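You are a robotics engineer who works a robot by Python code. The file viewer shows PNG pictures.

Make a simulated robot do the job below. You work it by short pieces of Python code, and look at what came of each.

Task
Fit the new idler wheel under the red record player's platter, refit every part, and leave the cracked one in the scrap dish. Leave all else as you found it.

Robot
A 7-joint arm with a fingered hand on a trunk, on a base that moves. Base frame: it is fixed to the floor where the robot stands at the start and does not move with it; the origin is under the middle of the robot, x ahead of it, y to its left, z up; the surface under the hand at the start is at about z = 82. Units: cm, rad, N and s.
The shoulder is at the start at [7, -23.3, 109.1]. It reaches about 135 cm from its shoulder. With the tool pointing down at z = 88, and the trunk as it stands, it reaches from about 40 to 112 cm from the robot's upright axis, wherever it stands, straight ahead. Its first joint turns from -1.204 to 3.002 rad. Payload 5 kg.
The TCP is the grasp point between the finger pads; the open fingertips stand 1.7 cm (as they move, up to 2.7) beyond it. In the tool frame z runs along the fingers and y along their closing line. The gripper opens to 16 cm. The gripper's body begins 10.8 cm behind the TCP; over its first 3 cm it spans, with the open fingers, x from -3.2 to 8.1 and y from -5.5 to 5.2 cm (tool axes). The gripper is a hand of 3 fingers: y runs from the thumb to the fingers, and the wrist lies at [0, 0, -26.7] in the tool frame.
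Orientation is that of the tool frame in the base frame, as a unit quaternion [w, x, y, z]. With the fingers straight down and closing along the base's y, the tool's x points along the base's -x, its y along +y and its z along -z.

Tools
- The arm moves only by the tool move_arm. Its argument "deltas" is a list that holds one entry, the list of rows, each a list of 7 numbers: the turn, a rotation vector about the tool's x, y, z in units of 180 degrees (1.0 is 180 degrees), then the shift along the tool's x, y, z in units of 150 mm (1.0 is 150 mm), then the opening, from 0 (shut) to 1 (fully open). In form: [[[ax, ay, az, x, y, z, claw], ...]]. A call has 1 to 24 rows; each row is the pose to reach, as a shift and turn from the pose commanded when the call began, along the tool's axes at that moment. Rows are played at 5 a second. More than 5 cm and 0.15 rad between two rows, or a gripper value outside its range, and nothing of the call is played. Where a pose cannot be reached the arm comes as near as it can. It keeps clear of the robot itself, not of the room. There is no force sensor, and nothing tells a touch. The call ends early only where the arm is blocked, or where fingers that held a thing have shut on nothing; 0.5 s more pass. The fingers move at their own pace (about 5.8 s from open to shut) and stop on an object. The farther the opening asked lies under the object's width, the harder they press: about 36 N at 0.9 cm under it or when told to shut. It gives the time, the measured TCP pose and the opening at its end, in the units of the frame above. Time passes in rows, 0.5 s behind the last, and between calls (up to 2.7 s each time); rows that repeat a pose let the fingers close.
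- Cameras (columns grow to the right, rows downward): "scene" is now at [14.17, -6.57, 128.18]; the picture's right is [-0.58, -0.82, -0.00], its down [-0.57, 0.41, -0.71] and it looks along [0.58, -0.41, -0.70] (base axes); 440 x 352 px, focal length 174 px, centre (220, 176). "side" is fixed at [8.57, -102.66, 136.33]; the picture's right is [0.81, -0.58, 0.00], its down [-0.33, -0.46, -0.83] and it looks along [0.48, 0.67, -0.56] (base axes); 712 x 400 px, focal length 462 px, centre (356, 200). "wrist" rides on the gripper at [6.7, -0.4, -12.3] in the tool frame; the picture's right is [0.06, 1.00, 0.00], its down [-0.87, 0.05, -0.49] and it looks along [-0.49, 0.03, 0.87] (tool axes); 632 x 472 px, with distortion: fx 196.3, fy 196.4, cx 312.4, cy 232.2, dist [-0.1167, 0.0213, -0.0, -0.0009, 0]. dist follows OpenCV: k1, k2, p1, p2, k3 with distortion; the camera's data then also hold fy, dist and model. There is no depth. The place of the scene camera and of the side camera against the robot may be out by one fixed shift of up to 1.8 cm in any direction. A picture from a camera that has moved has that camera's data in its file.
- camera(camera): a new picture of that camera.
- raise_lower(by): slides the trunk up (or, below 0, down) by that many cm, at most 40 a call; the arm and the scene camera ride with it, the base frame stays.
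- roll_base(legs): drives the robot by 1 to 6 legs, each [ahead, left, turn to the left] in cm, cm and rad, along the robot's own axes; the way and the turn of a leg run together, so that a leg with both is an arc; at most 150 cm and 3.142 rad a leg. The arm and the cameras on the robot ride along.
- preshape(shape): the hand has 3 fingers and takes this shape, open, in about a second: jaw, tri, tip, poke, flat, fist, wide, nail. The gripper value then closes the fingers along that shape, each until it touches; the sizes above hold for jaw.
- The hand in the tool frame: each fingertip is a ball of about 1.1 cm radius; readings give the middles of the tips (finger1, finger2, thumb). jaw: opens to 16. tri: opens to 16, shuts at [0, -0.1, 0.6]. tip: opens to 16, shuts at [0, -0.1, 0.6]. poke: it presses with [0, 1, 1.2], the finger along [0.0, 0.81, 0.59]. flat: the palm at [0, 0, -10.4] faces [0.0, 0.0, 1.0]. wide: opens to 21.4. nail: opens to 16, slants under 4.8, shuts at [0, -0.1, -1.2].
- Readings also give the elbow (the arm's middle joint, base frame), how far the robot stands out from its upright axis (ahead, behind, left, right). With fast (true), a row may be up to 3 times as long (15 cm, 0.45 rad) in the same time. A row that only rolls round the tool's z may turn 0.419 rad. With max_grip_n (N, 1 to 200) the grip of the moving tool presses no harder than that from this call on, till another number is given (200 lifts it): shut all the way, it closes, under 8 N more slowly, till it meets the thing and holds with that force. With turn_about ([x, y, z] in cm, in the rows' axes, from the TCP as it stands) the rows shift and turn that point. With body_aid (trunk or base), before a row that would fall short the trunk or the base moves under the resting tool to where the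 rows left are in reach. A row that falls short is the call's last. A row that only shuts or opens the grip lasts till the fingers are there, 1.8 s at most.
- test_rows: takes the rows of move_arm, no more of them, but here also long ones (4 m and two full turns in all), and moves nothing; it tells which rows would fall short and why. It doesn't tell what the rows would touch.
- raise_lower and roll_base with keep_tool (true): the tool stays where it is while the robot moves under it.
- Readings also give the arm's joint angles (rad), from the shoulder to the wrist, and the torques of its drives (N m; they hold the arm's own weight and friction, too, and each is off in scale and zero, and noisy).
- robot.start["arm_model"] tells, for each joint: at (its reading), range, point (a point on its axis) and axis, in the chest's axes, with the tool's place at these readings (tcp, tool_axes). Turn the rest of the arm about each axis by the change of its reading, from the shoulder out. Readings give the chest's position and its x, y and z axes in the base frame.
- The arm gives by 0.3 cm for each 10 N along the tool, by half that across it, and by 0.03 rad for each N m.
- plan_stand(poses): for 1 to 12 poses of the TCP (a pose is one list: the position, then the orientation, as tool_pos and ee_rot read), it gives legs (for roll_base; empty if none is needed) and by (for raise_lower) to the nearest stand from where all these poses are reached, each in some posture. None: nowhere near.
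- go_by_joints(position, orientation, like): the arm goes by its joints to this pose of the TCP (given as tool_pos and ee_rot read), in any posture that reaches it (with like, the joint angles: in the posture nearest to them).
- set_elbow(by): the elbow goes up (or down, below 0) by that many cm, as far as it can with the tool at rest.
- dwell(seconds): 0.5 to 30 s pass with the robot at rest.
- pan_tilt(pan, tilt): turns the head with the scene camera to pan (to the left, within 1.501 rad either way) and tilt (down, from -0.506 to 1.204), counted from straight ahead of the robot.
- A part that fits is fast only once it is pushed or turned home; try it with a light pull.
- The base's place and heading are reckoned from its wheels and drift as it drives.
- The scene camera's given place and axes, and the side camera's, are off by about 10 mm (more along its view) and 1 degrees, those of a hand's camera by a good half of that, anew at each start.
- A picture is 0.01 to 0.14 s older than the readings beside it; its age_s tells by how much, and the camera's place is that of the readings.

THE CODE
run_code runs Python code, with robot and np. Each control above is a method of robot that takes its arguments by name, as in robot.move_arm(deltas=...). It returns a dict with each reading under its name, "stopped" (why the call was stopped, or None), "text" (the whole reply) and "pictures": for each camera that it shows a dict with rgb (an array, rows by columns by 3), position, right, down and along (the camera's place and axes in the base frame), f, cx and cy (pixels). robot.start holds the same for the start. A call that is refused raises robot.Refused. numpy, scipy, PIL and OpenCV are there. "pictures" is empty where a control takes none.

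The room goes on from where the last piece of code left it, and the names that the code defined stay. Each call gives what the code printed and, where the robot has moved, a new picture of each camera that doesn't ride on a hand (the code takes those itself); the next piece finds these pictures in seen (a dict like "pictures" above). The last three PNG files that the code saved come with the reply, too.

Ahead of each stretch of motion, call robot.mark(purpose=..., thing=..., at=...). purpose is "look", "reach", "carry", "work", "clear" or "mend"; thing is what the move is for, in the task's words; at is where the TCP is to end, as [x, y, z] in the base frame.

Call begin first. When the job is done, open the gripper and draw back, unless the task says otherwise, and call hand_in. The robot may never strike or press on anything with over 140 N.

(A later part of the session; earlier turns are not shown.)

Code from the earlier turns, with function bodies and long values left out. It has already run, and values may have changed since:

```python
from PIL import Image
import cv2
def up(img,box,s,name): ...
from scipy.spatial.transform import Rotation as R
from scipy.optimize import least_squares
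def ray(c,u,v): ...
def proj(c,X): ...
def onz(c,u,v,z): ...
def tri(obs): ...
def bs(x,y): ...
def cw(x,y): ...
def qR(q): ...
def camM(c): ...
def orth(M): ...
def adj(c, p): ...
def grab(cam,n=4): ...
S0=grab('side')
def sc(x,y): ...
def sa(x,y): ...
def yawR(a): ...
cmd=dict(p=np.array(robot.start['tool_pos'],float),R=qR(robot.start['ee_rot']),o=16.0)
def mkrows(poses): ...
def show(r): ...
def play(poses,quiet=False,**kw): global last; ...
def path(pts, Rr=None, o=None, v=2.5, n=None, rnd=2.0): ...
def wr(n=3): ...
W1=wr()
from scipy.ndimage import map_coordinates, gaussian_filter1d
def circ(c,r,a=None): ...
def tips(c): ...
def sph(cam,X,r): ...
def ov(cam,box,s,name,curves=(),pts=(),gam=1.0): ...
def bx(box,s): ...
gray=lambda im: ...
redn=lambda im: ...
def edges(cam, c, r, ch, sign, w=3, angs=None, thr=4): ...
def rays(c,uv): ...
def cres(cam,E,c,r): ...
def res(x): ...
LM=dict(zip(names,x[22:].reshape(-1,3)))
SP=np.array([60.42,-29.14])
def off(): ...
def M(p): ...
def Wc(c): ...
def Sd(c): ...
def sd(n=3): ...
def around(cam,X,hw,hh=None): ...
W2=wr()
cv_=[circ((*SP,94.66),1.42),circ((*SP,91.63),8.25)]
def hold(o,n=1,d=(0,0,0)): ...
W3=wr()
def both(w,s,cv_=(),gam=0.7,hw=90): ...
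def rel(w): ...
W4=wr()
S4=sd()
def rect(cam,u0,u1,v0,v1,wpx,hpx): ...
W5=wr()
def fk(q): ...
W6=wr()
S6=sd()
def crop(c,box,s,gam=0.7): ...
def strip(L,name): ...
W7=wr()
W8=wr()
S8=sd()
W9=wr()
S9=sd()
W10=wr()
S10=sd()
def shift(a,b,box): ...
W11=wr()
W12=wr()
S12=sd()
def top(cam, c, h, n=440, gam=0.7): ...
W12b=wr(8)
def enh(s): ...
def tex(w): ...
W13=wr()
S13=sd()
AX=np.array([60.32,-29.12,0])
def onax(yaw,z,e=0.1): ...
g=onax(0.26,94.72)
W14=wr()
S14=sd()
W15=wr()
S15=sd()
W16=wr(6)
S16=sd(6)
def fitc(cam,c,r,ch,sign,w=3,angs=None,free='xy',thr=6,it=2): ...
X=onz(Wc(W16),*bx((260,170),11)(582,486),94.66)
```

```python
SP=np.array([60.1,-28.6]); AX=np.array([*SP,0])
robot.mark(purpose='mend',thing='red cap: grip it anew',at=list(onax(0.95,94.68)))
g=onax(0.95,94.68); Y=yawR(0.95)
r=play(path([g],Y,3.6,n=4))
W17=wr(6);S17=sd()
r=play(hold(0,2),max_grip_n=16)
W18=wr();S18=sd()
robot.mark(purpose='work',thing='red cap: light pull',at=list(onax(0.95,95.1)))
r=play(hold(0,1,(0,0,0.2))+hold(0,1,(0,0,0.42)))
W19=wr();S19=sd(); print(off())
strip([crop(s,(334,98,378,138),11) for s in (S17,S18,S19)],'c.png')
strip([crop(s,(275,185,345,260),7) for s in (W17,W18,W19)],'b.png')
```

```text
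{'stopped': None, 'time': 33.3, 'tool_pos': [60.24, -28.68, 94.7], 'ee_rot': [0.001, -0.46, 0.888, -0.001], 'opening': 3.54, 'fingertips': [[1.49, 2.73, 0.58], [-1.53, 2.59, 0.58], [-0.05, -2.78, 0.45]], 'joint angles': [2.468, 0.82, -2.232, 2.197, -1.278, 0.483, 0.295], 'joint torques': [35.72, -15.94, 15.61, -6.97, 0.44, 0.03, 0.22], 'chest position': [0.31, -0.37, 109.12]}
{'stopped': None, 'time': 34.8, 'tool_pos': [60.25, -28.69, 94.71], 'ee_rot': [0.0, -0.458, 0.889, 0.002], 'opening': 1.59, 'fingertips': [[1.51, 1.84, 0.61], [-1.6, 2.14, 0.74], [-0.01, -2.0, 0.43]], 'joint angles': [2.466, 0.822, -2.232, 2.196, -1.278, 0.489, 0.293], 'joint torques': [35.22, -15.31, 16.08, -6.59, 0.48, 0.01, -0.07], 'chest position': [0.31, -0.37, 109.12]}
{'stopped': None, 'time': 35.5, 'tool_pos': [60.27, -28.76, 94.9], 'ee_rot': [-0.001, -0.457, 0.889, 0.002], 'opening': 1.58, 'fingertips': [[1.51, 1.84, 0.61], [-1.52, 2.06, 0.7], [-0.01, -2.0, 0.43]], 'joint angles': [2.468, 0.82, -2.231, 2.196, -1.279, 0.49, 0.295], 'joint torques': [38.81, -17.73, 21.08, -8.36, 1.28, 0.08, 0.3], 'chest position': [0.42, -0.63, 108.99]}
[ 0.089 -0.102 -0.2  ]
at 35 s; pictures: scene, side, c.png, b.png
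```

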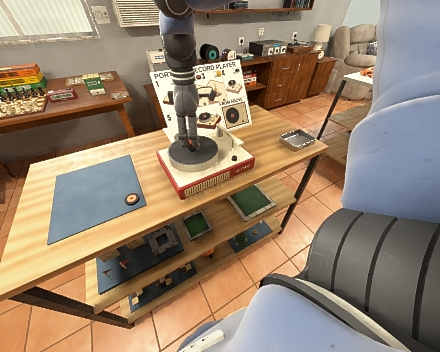

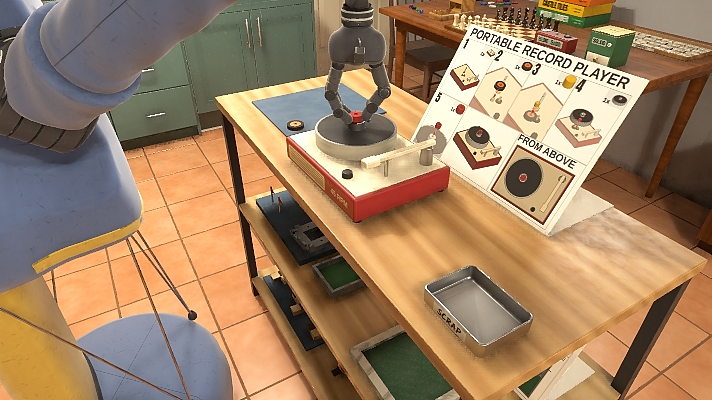

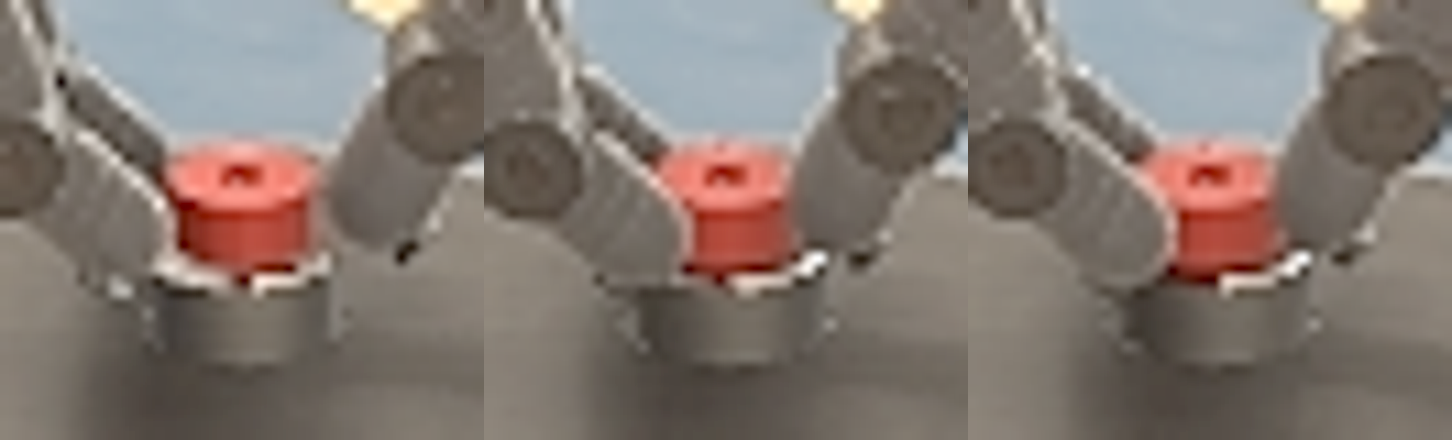

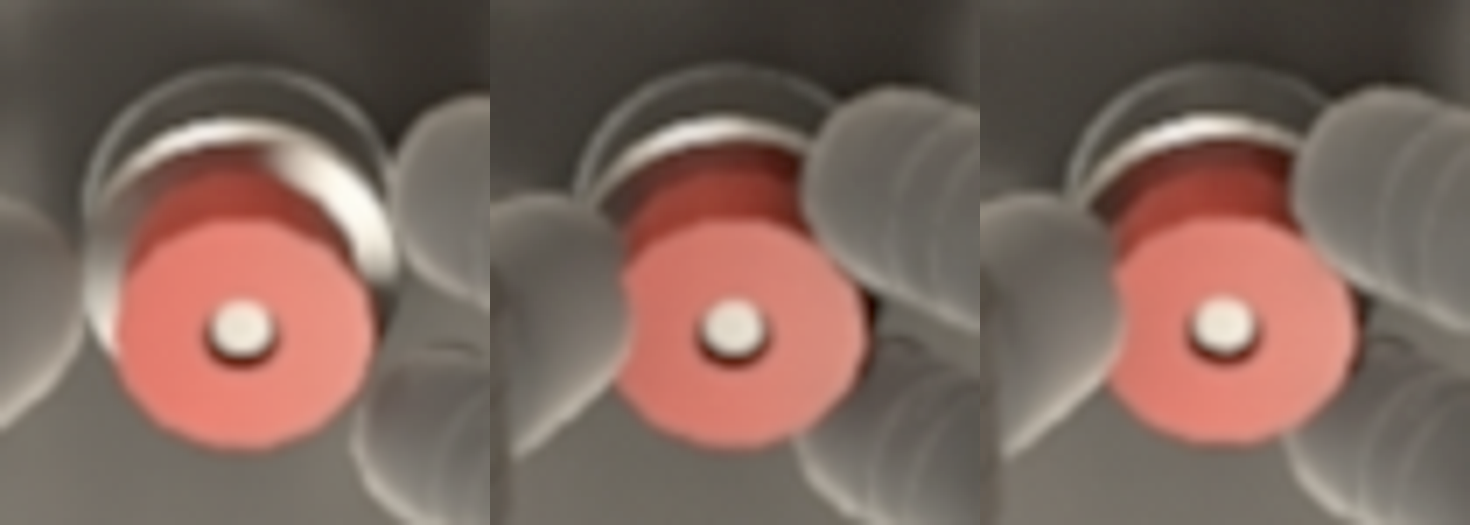

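```python
def tpos(w):
    c=fitc(Wc(w),(*SP,91.63),8.253,gray,1,free='xyz')[0]
    return w['position']-qR(w['rd']['ee_rot']).apply([6.73,-0.38,-12.26])-(c-[*SP,91.63])
for w in (W17,W18,W19): print(tpos(w),w['cmd']['p'])
robot.mark(purpose='work',thing='red cap: pull it off the spindle',at=list(onax(0.95,97.5)))
r=play(hold(0,1,(0,0,0.3)),max_grip_n=28)
W20=wr();S20=sd(); print(tpos(W20),cmd['p'])
print(shift(S19,S20,(330,190,460,230)),shift(S19,S20,(280,135,315,175)))
strip([crop(s,(334,98,378,138),11) for s in (S18,S19,S20)],'c.png')
strip([crop(s,(275,185,345,260),7) for s in (W18,W19,W20)],'b.png')
```

```text
[ 60.102 -28.75   94.775] [ 60.181 -28.658  94.68 ]
[ 60.101 -28.753  94.78 ] [ 60.181 -28.658  94.68 ]
[ 60.131 -28.736  94.874] [ 60.181 -28.658  95.1  ]
{'stopped': None, 'time': 36.1, 'tool_pos': [60.25, -28.75, 94.95], 'ee_rot': [-0.002, -0.457, 0.889, 0.002], 'opening': 1.58, 'fingertips': [[1.51, 1.84, 0.61], [-1.52, 2.06, 0.7], [-0.01, -2.0, 0.43]], 'joint angles': [2.468, 0.82, -2.229, 2.194, -1.281, 0.492, 0.295], 'joint torques': [42.05, -16.16, 21.56, -10.18, 1.31, 0.26, 0.07], 'chest position': [0.45, -0.65, 109.0]}
[ 60.187 -28.779  94.928] [ 60.181 -28.658  95.4  ]
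[0.055 0.057] [0.111 0.155]
at 36 s; pictures: scene, side, c.png, b.png
```

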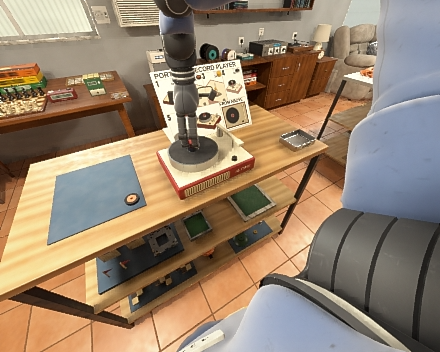

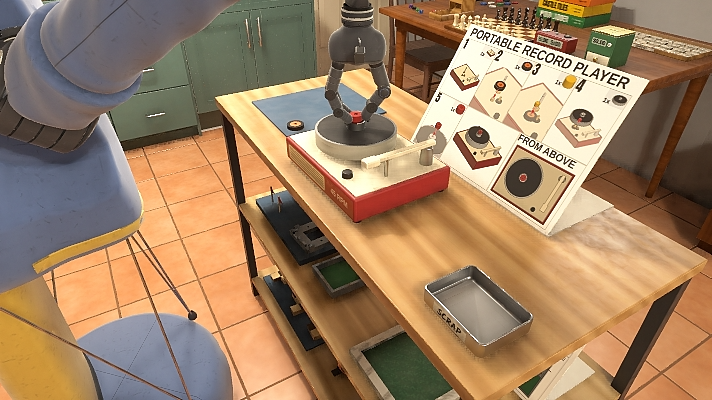

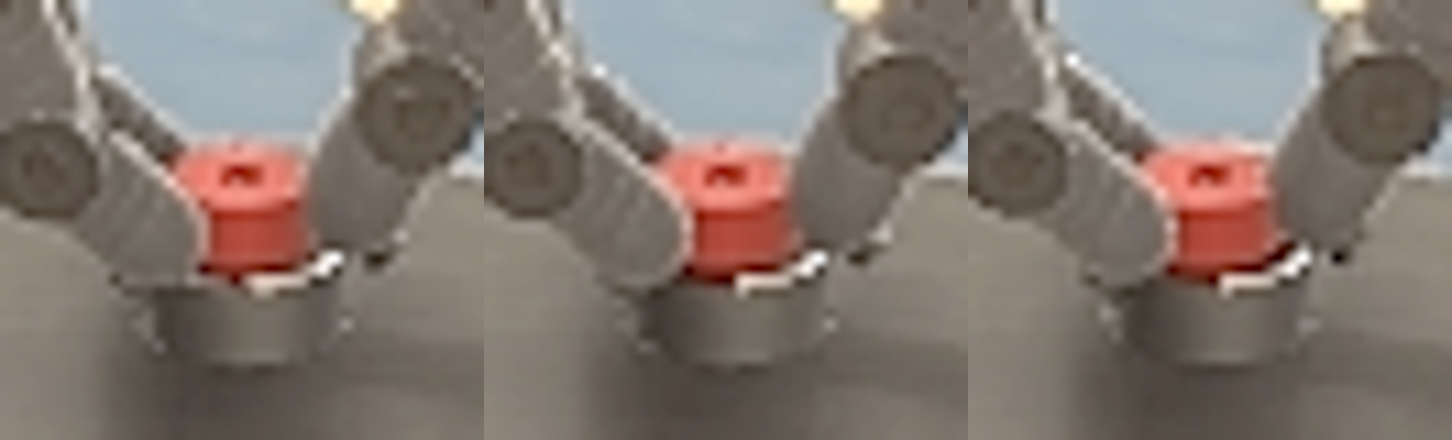

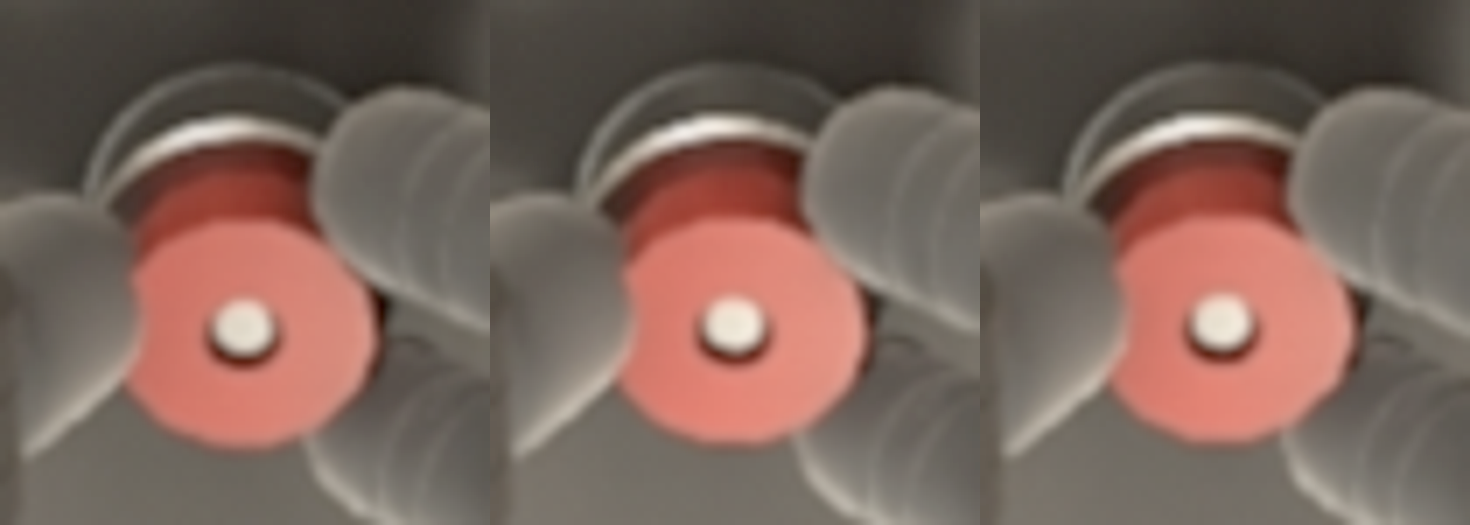

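```python
r=play(hold(0,1,(0,-0.03,0.25)))
W21=wr();S21=sd(); print(tpos(W21),cmd['p'])
print(shift(S19,S21,(330,190,460,230)),shift(S19,S21,(280,135,315,175)))
strip([crop(s,(334,98,378,138),11) for s in (S19,S20,S21)],'c.png')
strip([crop(s,(275,185,345,260),7) for s in (W19,W20,W21)],'b.png')
```

```text
{'stopped': None, 'time': 36.8, 'tool_pos': [60.17, -28.7, 94.94], 'ee_rot': [-0.002, -0.458, 0.889, 0.003], 'opening': 1.5, 'fingertips': [[1.43, 1.78, 0.56], [-1.52, 2.06, 0.7], [-0.01, -2.0, 0.43]], 'joint angles': [2.468, 0.82, -2.229, 2.194, -1.283, 0.496, 0.293], 'joint torques': [44.99, -17.03, 23.22, -10.82, 1.22, 0.15, 0.17], 'chest position': [0.45, -0.52, 109.13]}
[ 60.152 -28.767  94.993] [ 60.181 -28.688  95.65 ]
[0.054 0.058] [0.108 0.13 ]
at 37 s; pictures: scene, side, c.png, b.png
```

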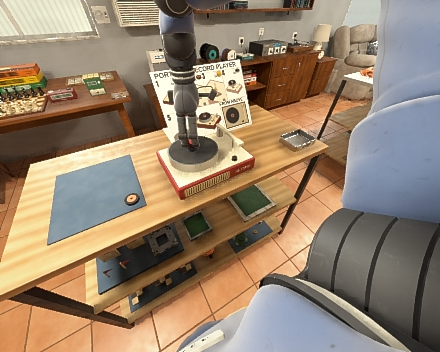

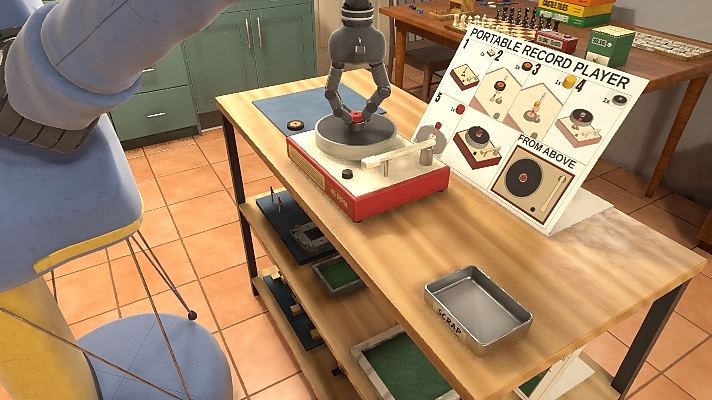

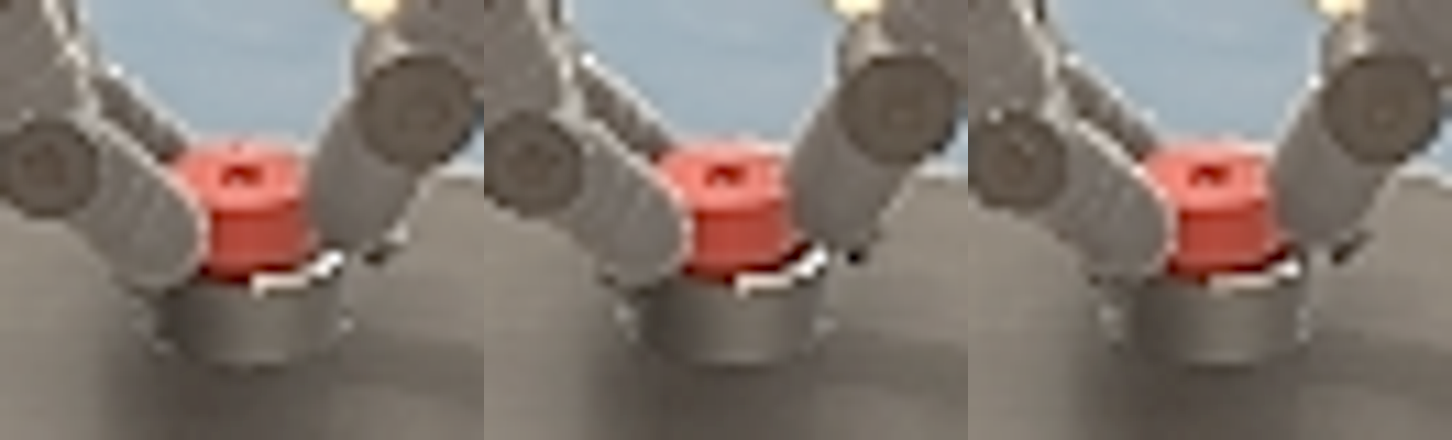

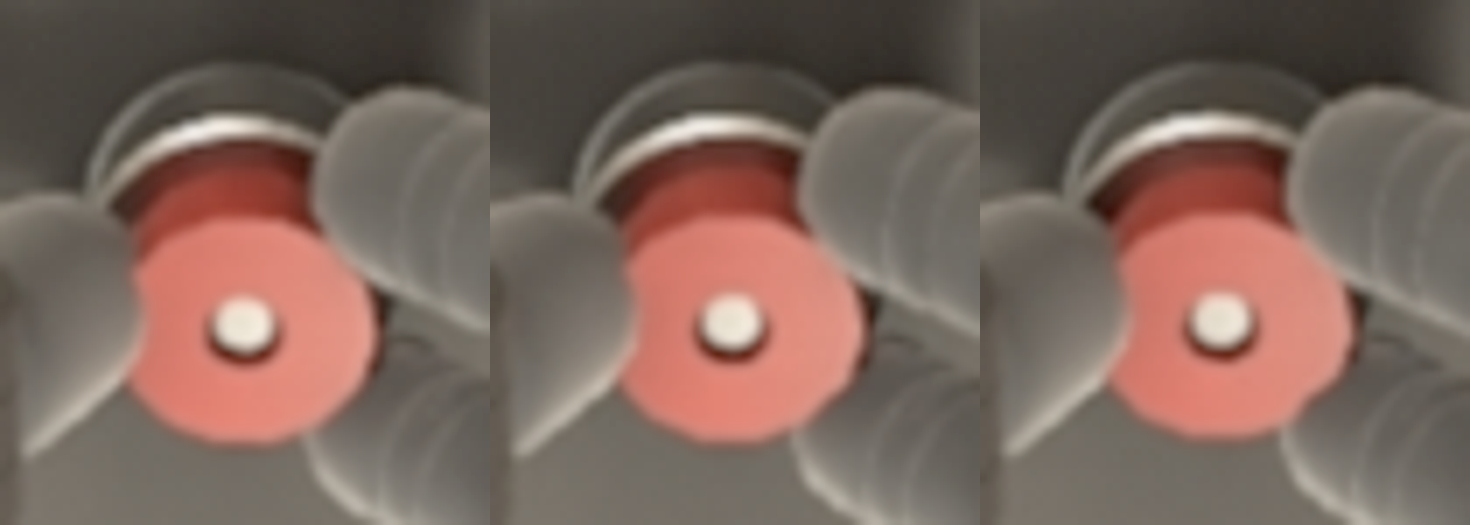

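```python
r=play(hold(0,1,(0,-0.02,0.25)))
W22=wr();S22=sd(); print(tpos(W22),cmd['p'])
print(shift(S19,S22,(330,190,460,230)),shift(S19,S22,(280,135,315,175)))
strip([crop(s,(334,98,378,138),11) for s in (S20,S21,S22)],'c.png')
strip([crop(s,(275,185,345,260),7) for s in (W20,W21,W22)],'b.png')
```

```text
{'stopped': None, 'time': 37.4, 'tool_pos': [60.2, -28.64, 95.93], 'ee_rot': [0.001, -0.46, 0.888, -0.003], 'opening': 1.23, 'fingertips': [[1.51, 1.32, 0.42], [-1.52, 1.43, 0.51], [0.0, -1.04, 0.09]], 'joint angles': [2.491, 0.812, -2.238, 2.192, -1.278, 0.504, 0.293], 'joint torques': [34.87, -16.95, 16.64, -7.73, 1.06, 0.55, 0.18], 'chest position': [0.4, -0.57, 109.03]}
[ 60.106 -28.683  95.898] [ 60.181 -28.708  95.9  ]
[0.011 0.082] [0.09  0.146]
at 37 s; pictures: scene, side, c.png, b.png
```

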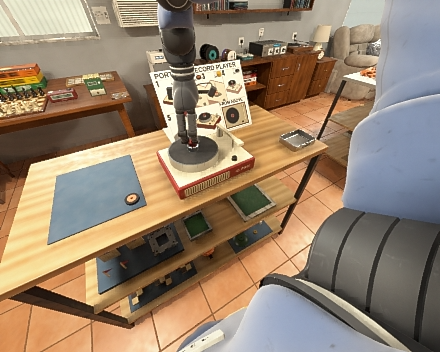

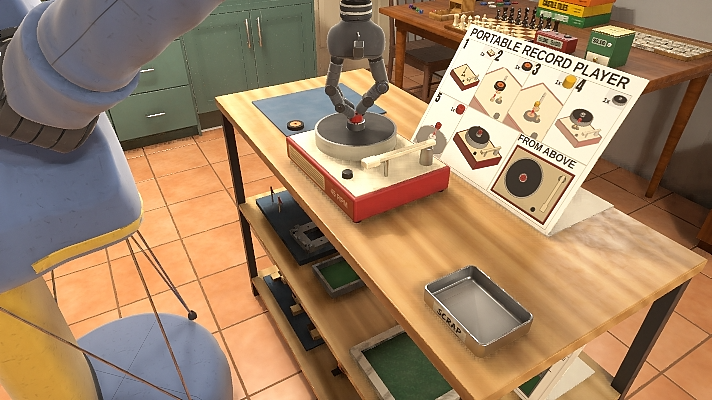

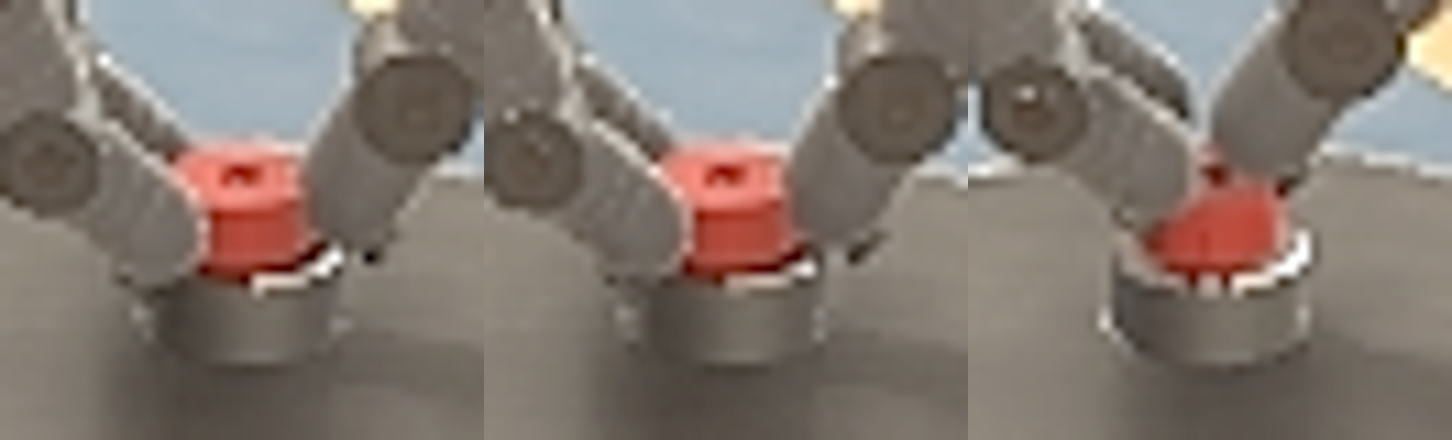

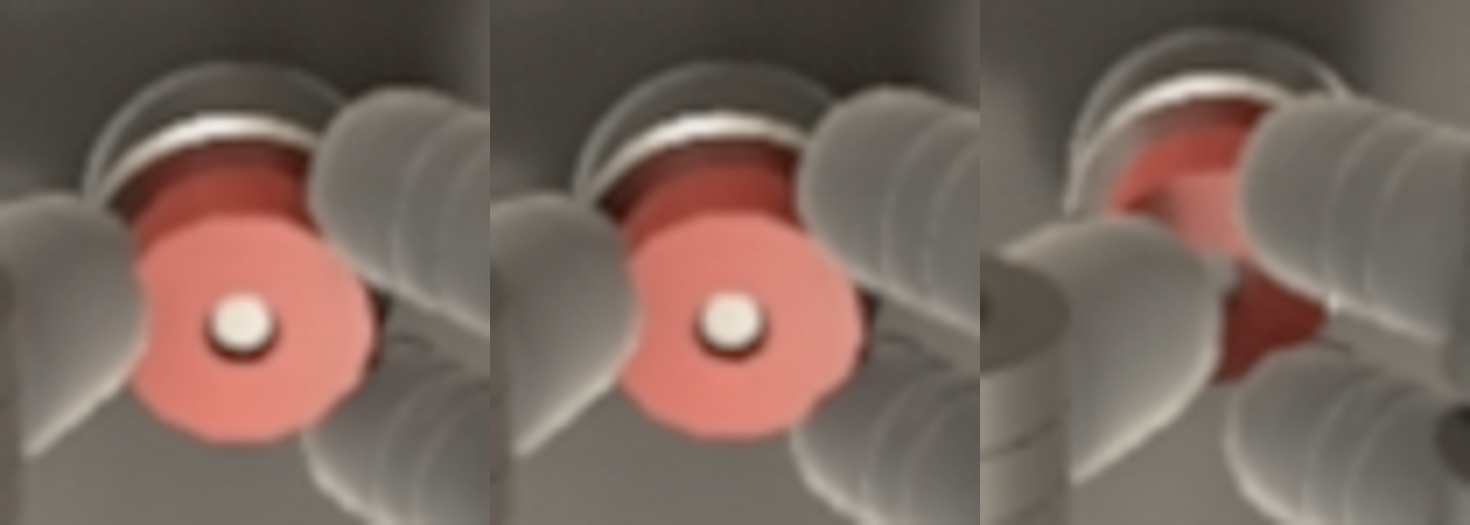

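```python
grn=lambda im: im[...,1].astype(float)
for nm,w,sp,yaw in [('W2',W2,(60.42,-29.14),0),('W5',W5,(60.42,-29.14),0),('W6',W6,(60.42,-29.14),0),('W9',W9,(60.42,-29.14),0),('W12',W12b,(60.42,-29.14),.26),('W14',W14,(60.42,-29.14),.26),('W17',W17,SP,.95),('W18',W18,SP,.95),('W21',W21,SP,.95)]:
    a=Wc(w); c=fitc(a,(*sp,91.63),8.253,gray,1,free='xyz')[0]
    z=c[2]+3.03
    an=np.degrees(yaw)
    f=fitc(a,(c[0],c[1],z),1.38,redn,-1,angs=np.arange(-50,25,3)+an,thr=4)
    h=fitc(a,(c[0],c[1],z),0.4,lambda im:im[...,0].astype(float),1,w=2,angs=np.arange(-100,100,6)+an,thr=3)
    s=fitc(a,(c[0],c[1],z),0.28,grn,-1,w=2.5,thr=3,free='xyr')
    hb=fitc(a,(c[0],c[1],c[2]+1.5),1.9,gray,-1,w=2.5,thr=3,angs=np.arange(130,230,4)+an)
    Ri=R.from_rotvec([0,0,-yaw])
    print(nm,'cap',Ri.apply(f[0]-c)[:2],'hole',Ri.apply(h[0]-c)[:2],'spindle',Ri.apply(s[0]-c)[:2],round(s[1],3),'hub',Ri.apply(hb[0]-c)[:2])
def rot(c,box,s,ang): return np.array(Image.fromarray(crop(c,box,s,1.0)).rotate(ang,Image.BICUBIC))
Image.fromarray(rect(Wc(W17),-0.02,0.65,0.1,1.02,1300,1200)).save('a.png')
strip([crop(s,(275,185,345,260),9) for s in (W5,W17)],'b.png')
Image.fromarray(rect(Wc(W15),-0.02,0.65,0.1,1.02,1300,1200)).save('c.png')
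```

```text
W2 cap [-0.014  0.002] hole [-0.011  0.009] spindle [-0.112  0.006] 0.288 hub [0.005 0.007]
W5 cap [-0.018 -0.005] hole [-0.019 -0.006] spindle [-0.121 -0.005] 0.284 hub [0.005 0.002]
W6 cap [-0.019  0.009] hole [-0.026  0.004] spindle [-0.132  0.002] 0.286 hub [ 0.004 -0.01 ]
W9 cap [-0.032 -0.008] hole [-0.033 -0.011] spindle [-0.134 -0.014] 0.279 hub [-0.011 -0.084]
W12 cap [-0.025  0.047] hole [0.003 0.043] spindle [-0.099  0.042] 0.282 hub [ 0.016 -0.036]
W14 cap [-0.009  0.05 ] hole [0.012 0.039] spindle [-0.085  0.041] 0.282 hub [ 0.022 -0.019]
W17 cap [0.024 0.042] hole [0.    0.024] spindle [-0.135  0.029] 0.3 hub [ 0.019 -0.029]
W18 cap [0.013 0.051] hole [-0.008  0.041] spindle [-0.142  0.038] 0.298 hub [-0.009 -0.002]
W21 cap [ 0.04  -0.033] hole [ 0.038 -0.019] spindle [-0.102 -0.031] 0.301 hub [ 0.035 -0.086]
at 37 s; pictures: a.png, b.png, c.png
```

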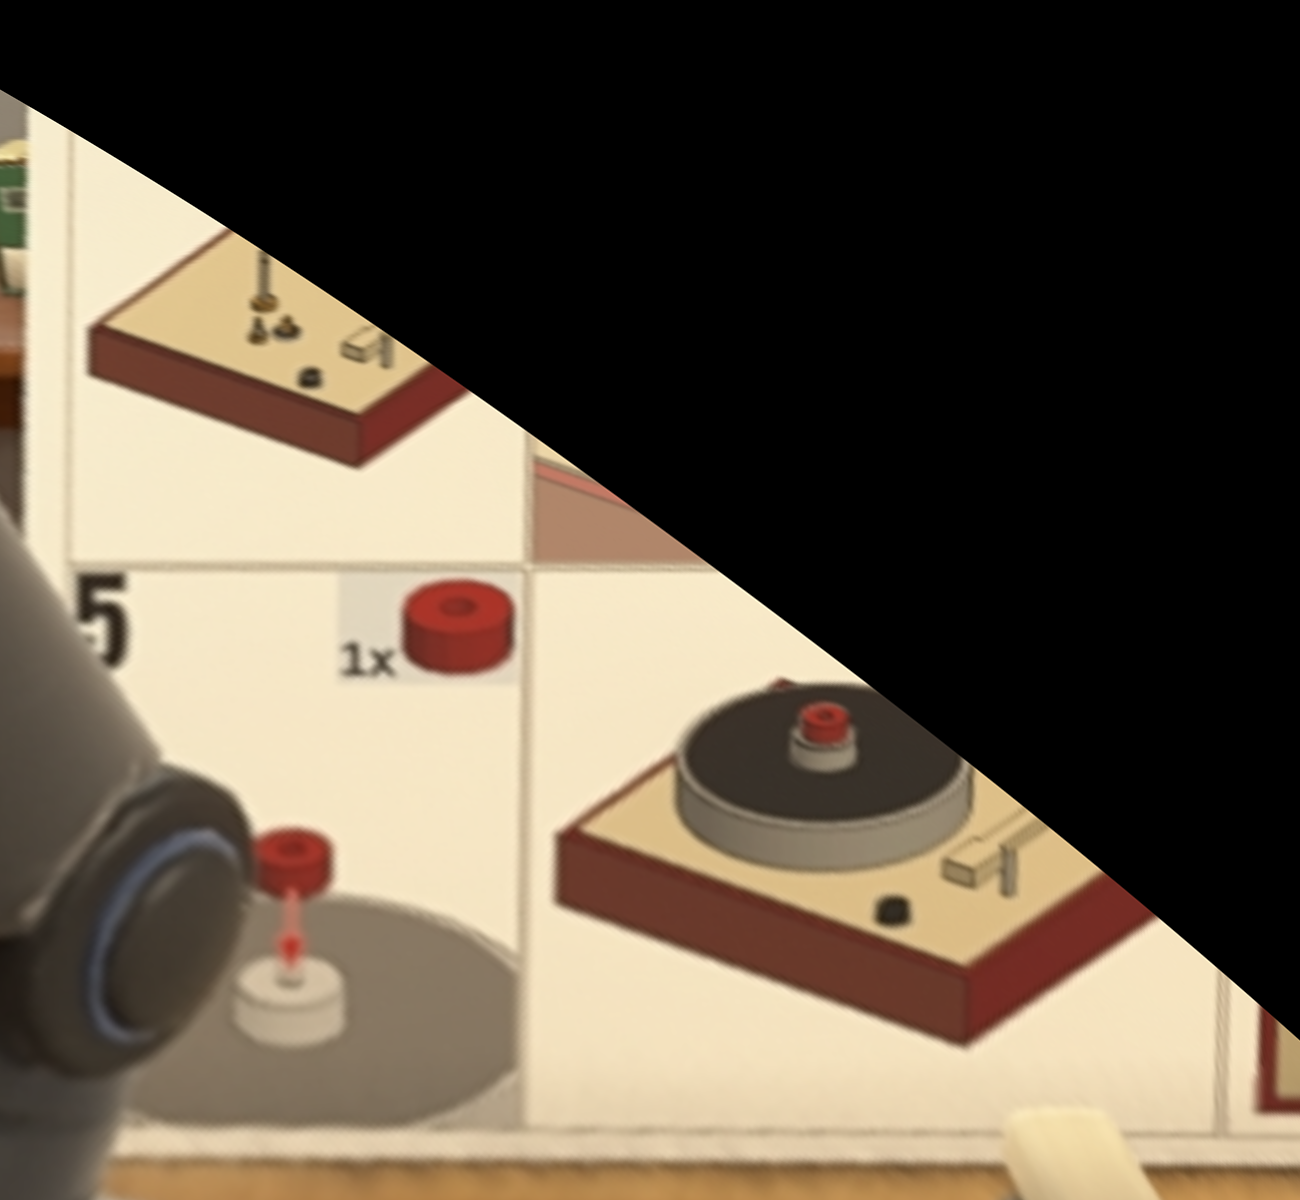

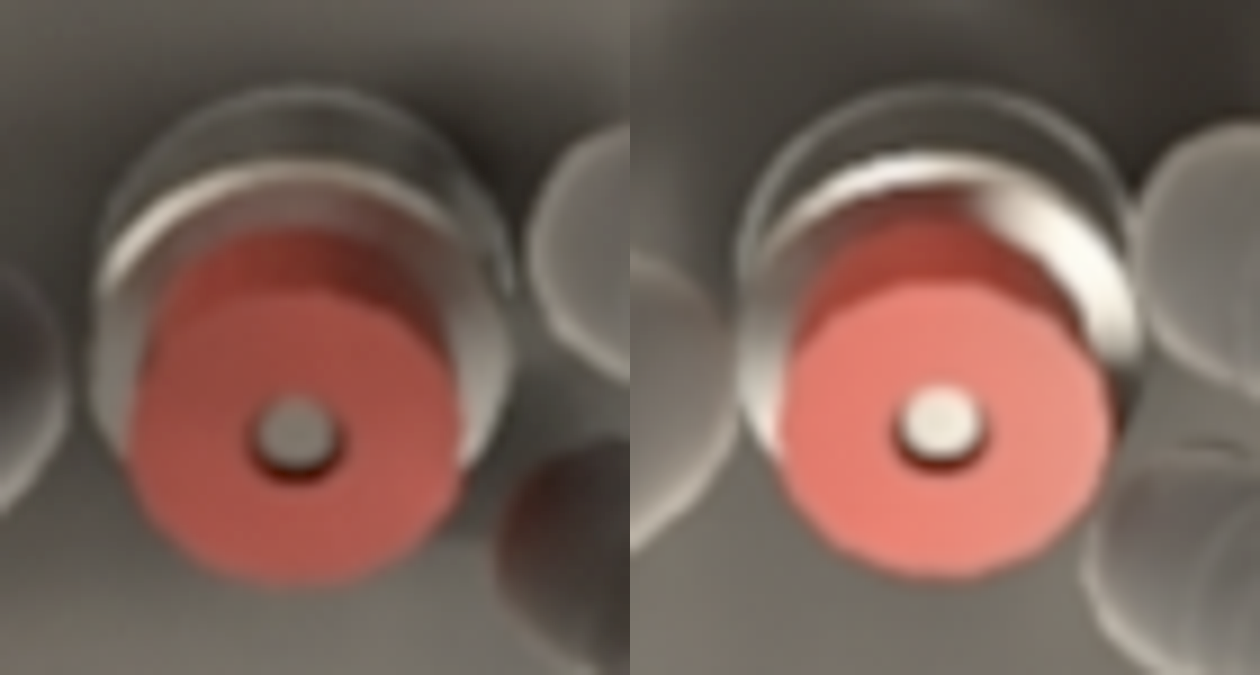

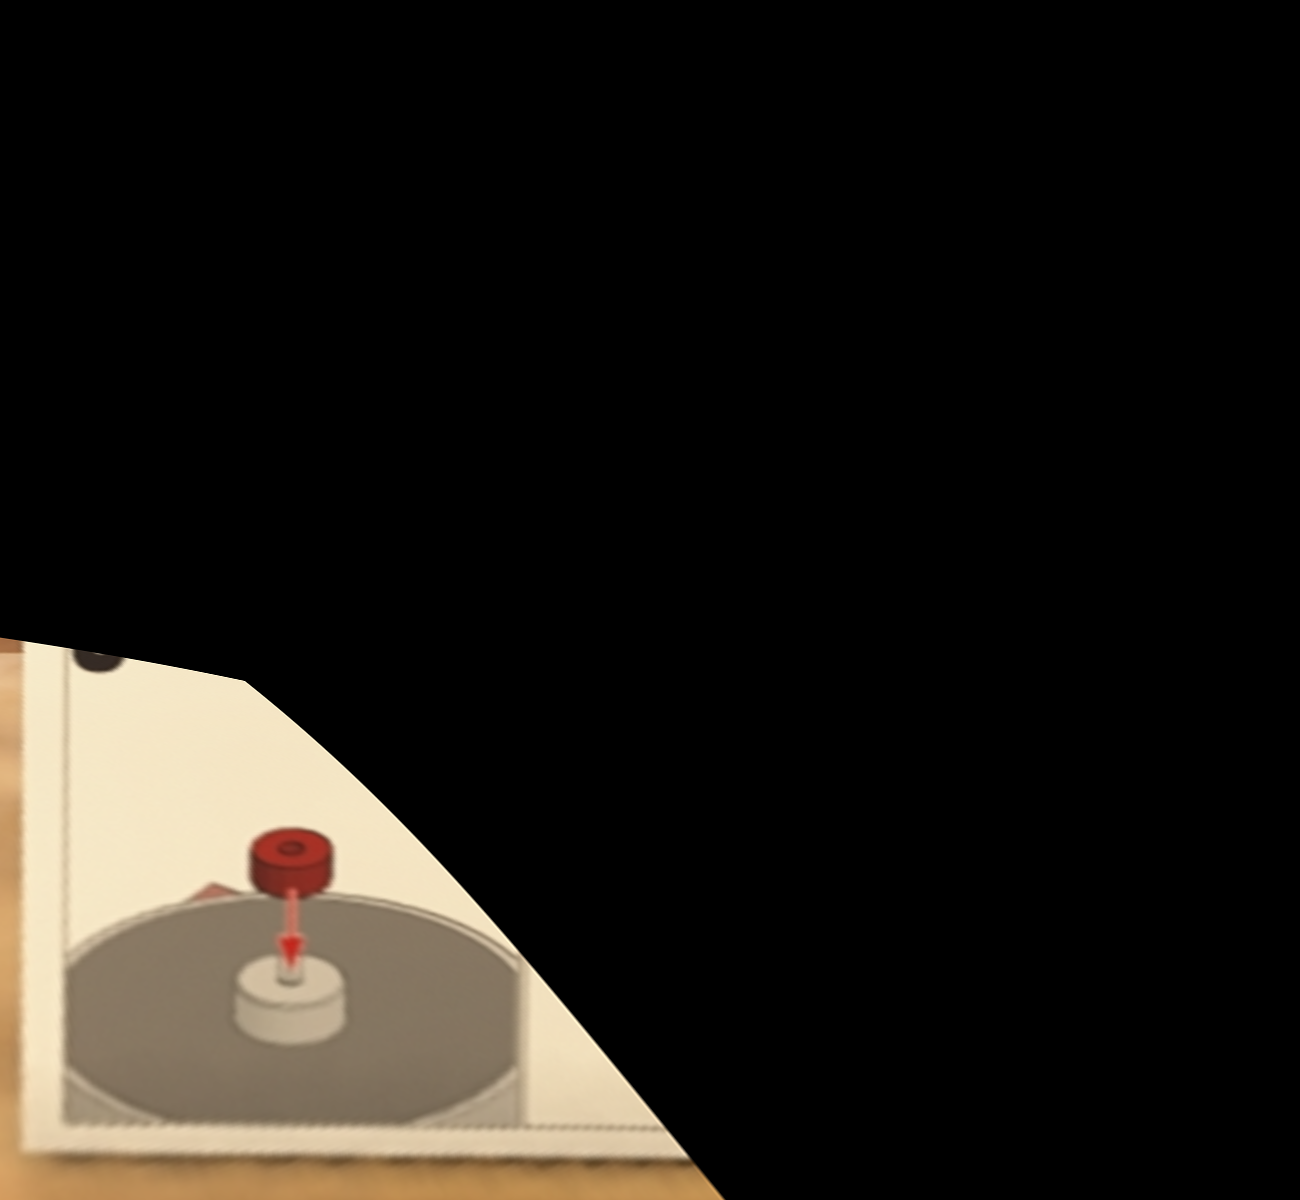

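```python
img=np.full((1000,1400,3),255,np.uint8);L=[]
for j,(nm,w,sp,yaw) in enumerate([('W2',W2,(60.42,-29.14),0),('W12',W12b,(60.42,-29.14),.26),('W14',W14,(60.42,-29.14),.26),('W17',W17,SP,.95),('W18',W18,SP,.95)]):
    a=Wc(w); c=fitc(a,(*sp,91.63),8.253,gray,1,free='xyz')[0]; z=c[2]+3.03
    h=fitc(a,(c[0],c[1],z),0.4,lambda im:im[...,0].astype(float),1,w=2,angs=np.arange(-100,100,6)+np.degrees(yaw),thr=3)[0]
    s=np.linspace(-3.6,2,1400); X=h+np.outer(s,[np.cos(yaw),np.sin(yaw),0]); uv=proj(a,X)
    for ch,col in ((0,(255,0,0)),(1,(0,160,0))):
        v=map_coordinates((w['rgb'][...,ch]/255.)**2.2,[uv[:,1],uv[:,0]],order=3); v/=v.max()
        cv2.polylines(img,[np.stack([np.arange(1400),200*j+195-v*185],1).astype(np.int32)],False,col,1)
    L.append(np.array(Image.fromarray(top(a,h,0.8,n=280,gam=0.8)).rotate(-np.degrees(yaw),Image.BICUBIC)))
for t in np.arange(-3.6,2,0.2): cv2.line(img,(int((t+3.6)*250),0),(int((t+3.6)*250),1000),(200,200,200) if abs(t)>0.01 else (0,0,0),1)
Image.fromarray(img).save('a.png'); strip(L,'b.png')
```

```text
at 37 s; pictures: a.png, b.png
```

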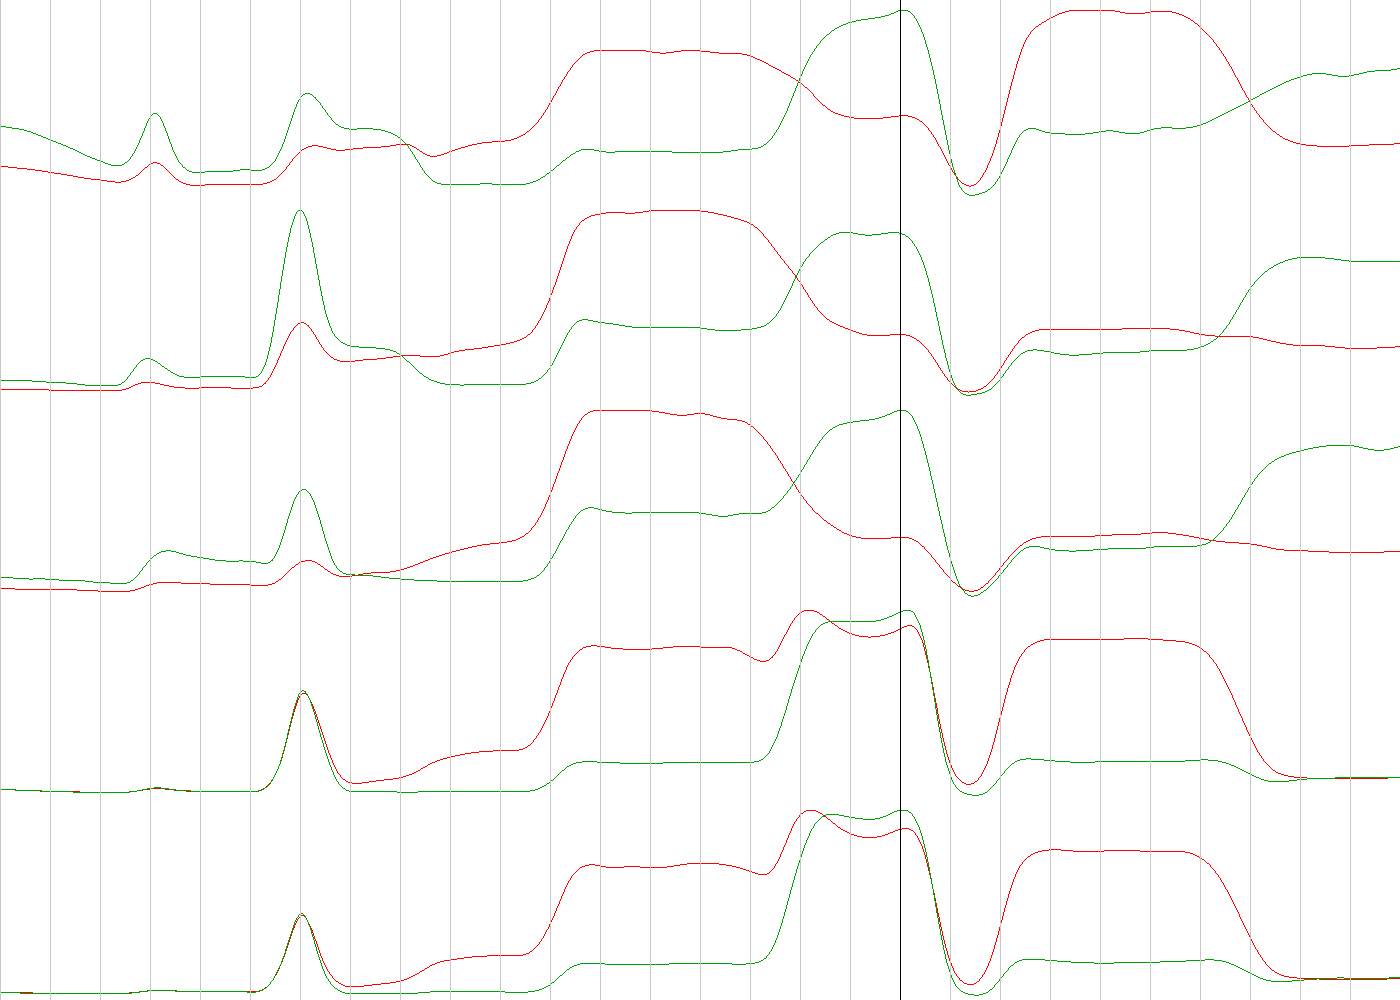

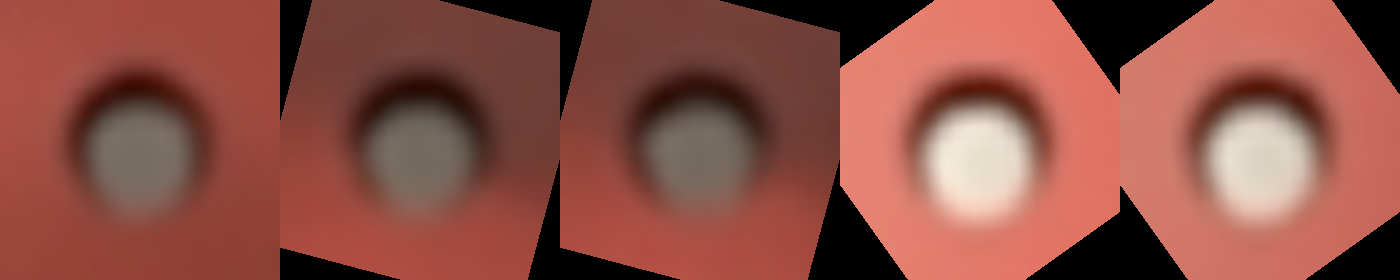

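```python
TILT=R.from_rotvec([-0.06,0,0])
Y=yawR(0.95)*TILT
g=AX+[0,0,94.08]-Y.apply([0,0.1,0.54]); print(g)
robot.mark(purpose='mend',thing='red cap: grip it anew with the thumb lower',at=list(g))
r=play(hold(3.5,1)+path([g],Y,3.5,n=3),max_grip_n=16)
W23=wr();S23=sd(); print(tpos(W23),cmd['p'])
r=play(hold(0,2),max_grip_n=16)
W24=wr();S24=sd(); print(tpos(W24),cmd['p'])
strip([crop(s,(334,98,378,138),11) for s in (S18,S23,S24)],'c.png')
strip([crop(s,(275,185,345,260),7) for s in (W18,W23,W24)],'b.png')
```

```text
[ 60.208 -28.677  94.613]
{'stopped': None, 'time': 39.2, 'tool_pos': [60.29, -28.67, 94.58], 'ee_rot': [-0.013, -0.455, 0.89, 0.025], 'opening': 3.46, 'fingertips': [[1.46, 2.85, 0.67], [-1.48, 2.79, 0.7], [0.01, -3.01, 0.46]], 'joint angles': [2.461, 0.824, -2.243, 2.168, -1.269, 0.534, 0.276], 'joint torques': [36.64, -17.31, 17.28, -7.01, 0.51, -0.07, 0.2], 'chest position': [0.45, -0.59, 109.0]}
[ 60.165 -28.729  94.596] [ 60.208 -28.677  94.613]
{'stopped': None, 'time': 41.1, 'tool_pos': [60.16, -28.56, 94.6], 'ee_rot': [-0.014, -0.456, 0.889, 0.026], 'opening': 1.77, 'fingertips': [[1.52, 1.64, 0.64], [-1.45, 1.82, 0.67], [0.05, -2.17, 0.37]], 'joint angles': [2.461, 0.824, -2.243, 2.166, -1.269, 0.538, 0.274], 'joint torques': [34.27, -16.27, 14.98, -7.92, -0.11, -0.47, 0.11], 'chest position': [0.41, -0.56, 109.0]}
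[ 60.06  -28.632  94.72 ] [ 60.208 -28.677  94.613]
at 41 s; pictures: scene, side, c.png, b.png
```

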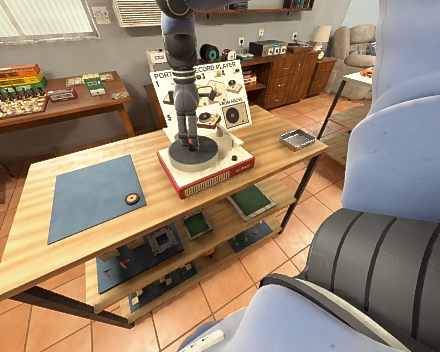

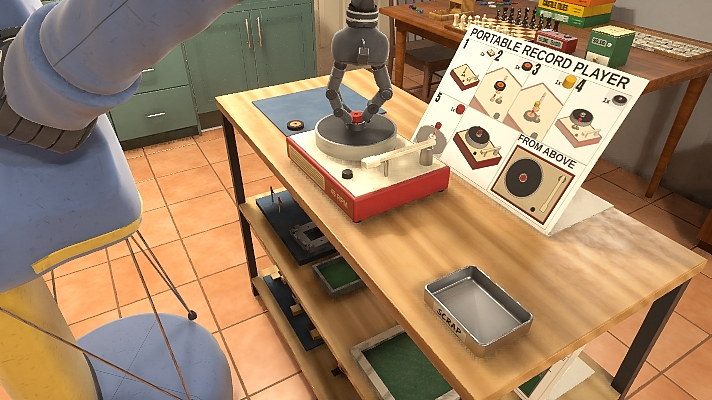

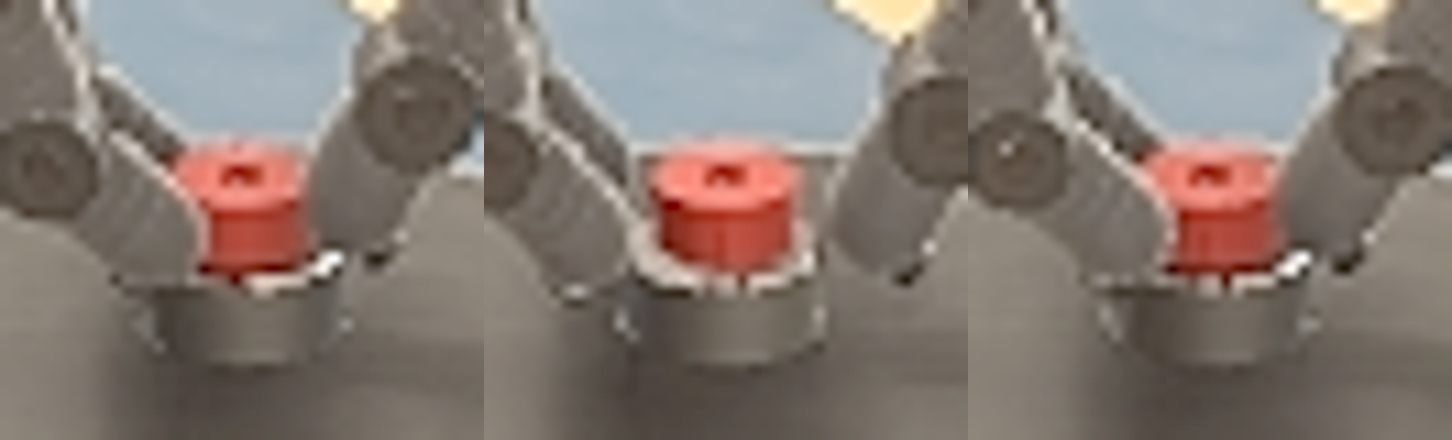

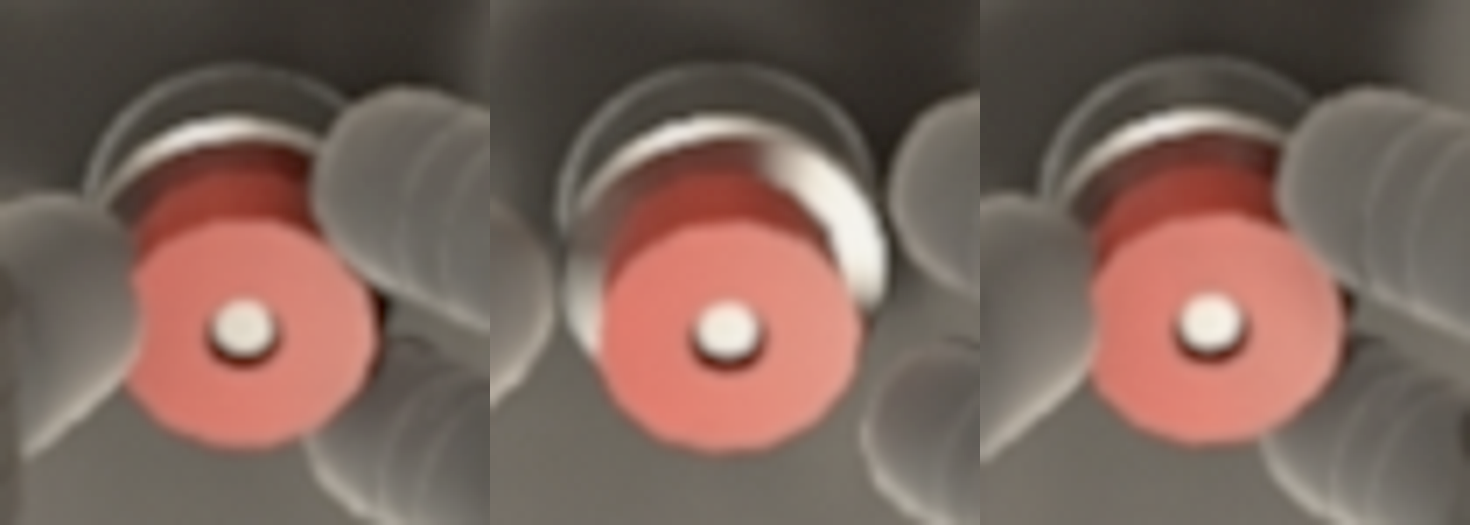

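```python
robot.mark(purpose='work',thing='red cap: pull it off the spindle',at=list(onax(0.95,97.5)))
r=play(hold(0,1,(-0.03,0,0.35))+hold(0,1,(-0.05,0,0.7))+hold(0,1,(-0.05,0,1.0)),max_grip_n=200)
W25=wr();S25=sd(); print(tpos(W25),cmd['p'])
print(shift(S19,S25,(330,190,460,230)),shift(S19,S25,(280,135,315,175)))
strip([crop(s,(334,98,378,138),11) for s in (S21,S24,S25)],'c.png')
strip([crop(s,(275,185,345,260),7) for s in (W21,W24,W25)],'b.png')
```

```text
{'stopped': None, 'time': 42.2, 'tool_pos': [60.14, -28.7, 95.23], 'ee_rot': [-0.014, -0.455, 0.89, 0.026], 'opening': 1.61, 'fingertips': [[1.52, 1.45, 0.56], [-1.55, 1.57, 0.67], [0.05, -2.17, 0.37]], 'joint angles': [2.468, 0.824, -2.236, 2.166, -1.278, 0.546, 0.274], 'joint torques': [42.04, -16.38, 19.92, -10.12, 0.08, 0.43, 0.19], 'chest position': [0.46, -0.43, 109.01]}
[ 60.044 -28.658  95.238] [ 60.158 -28.677  95.613]
[0.006 0.041] [0.062 0.145]
at 42 s; pictures: scene, side, c.png, b.png
```

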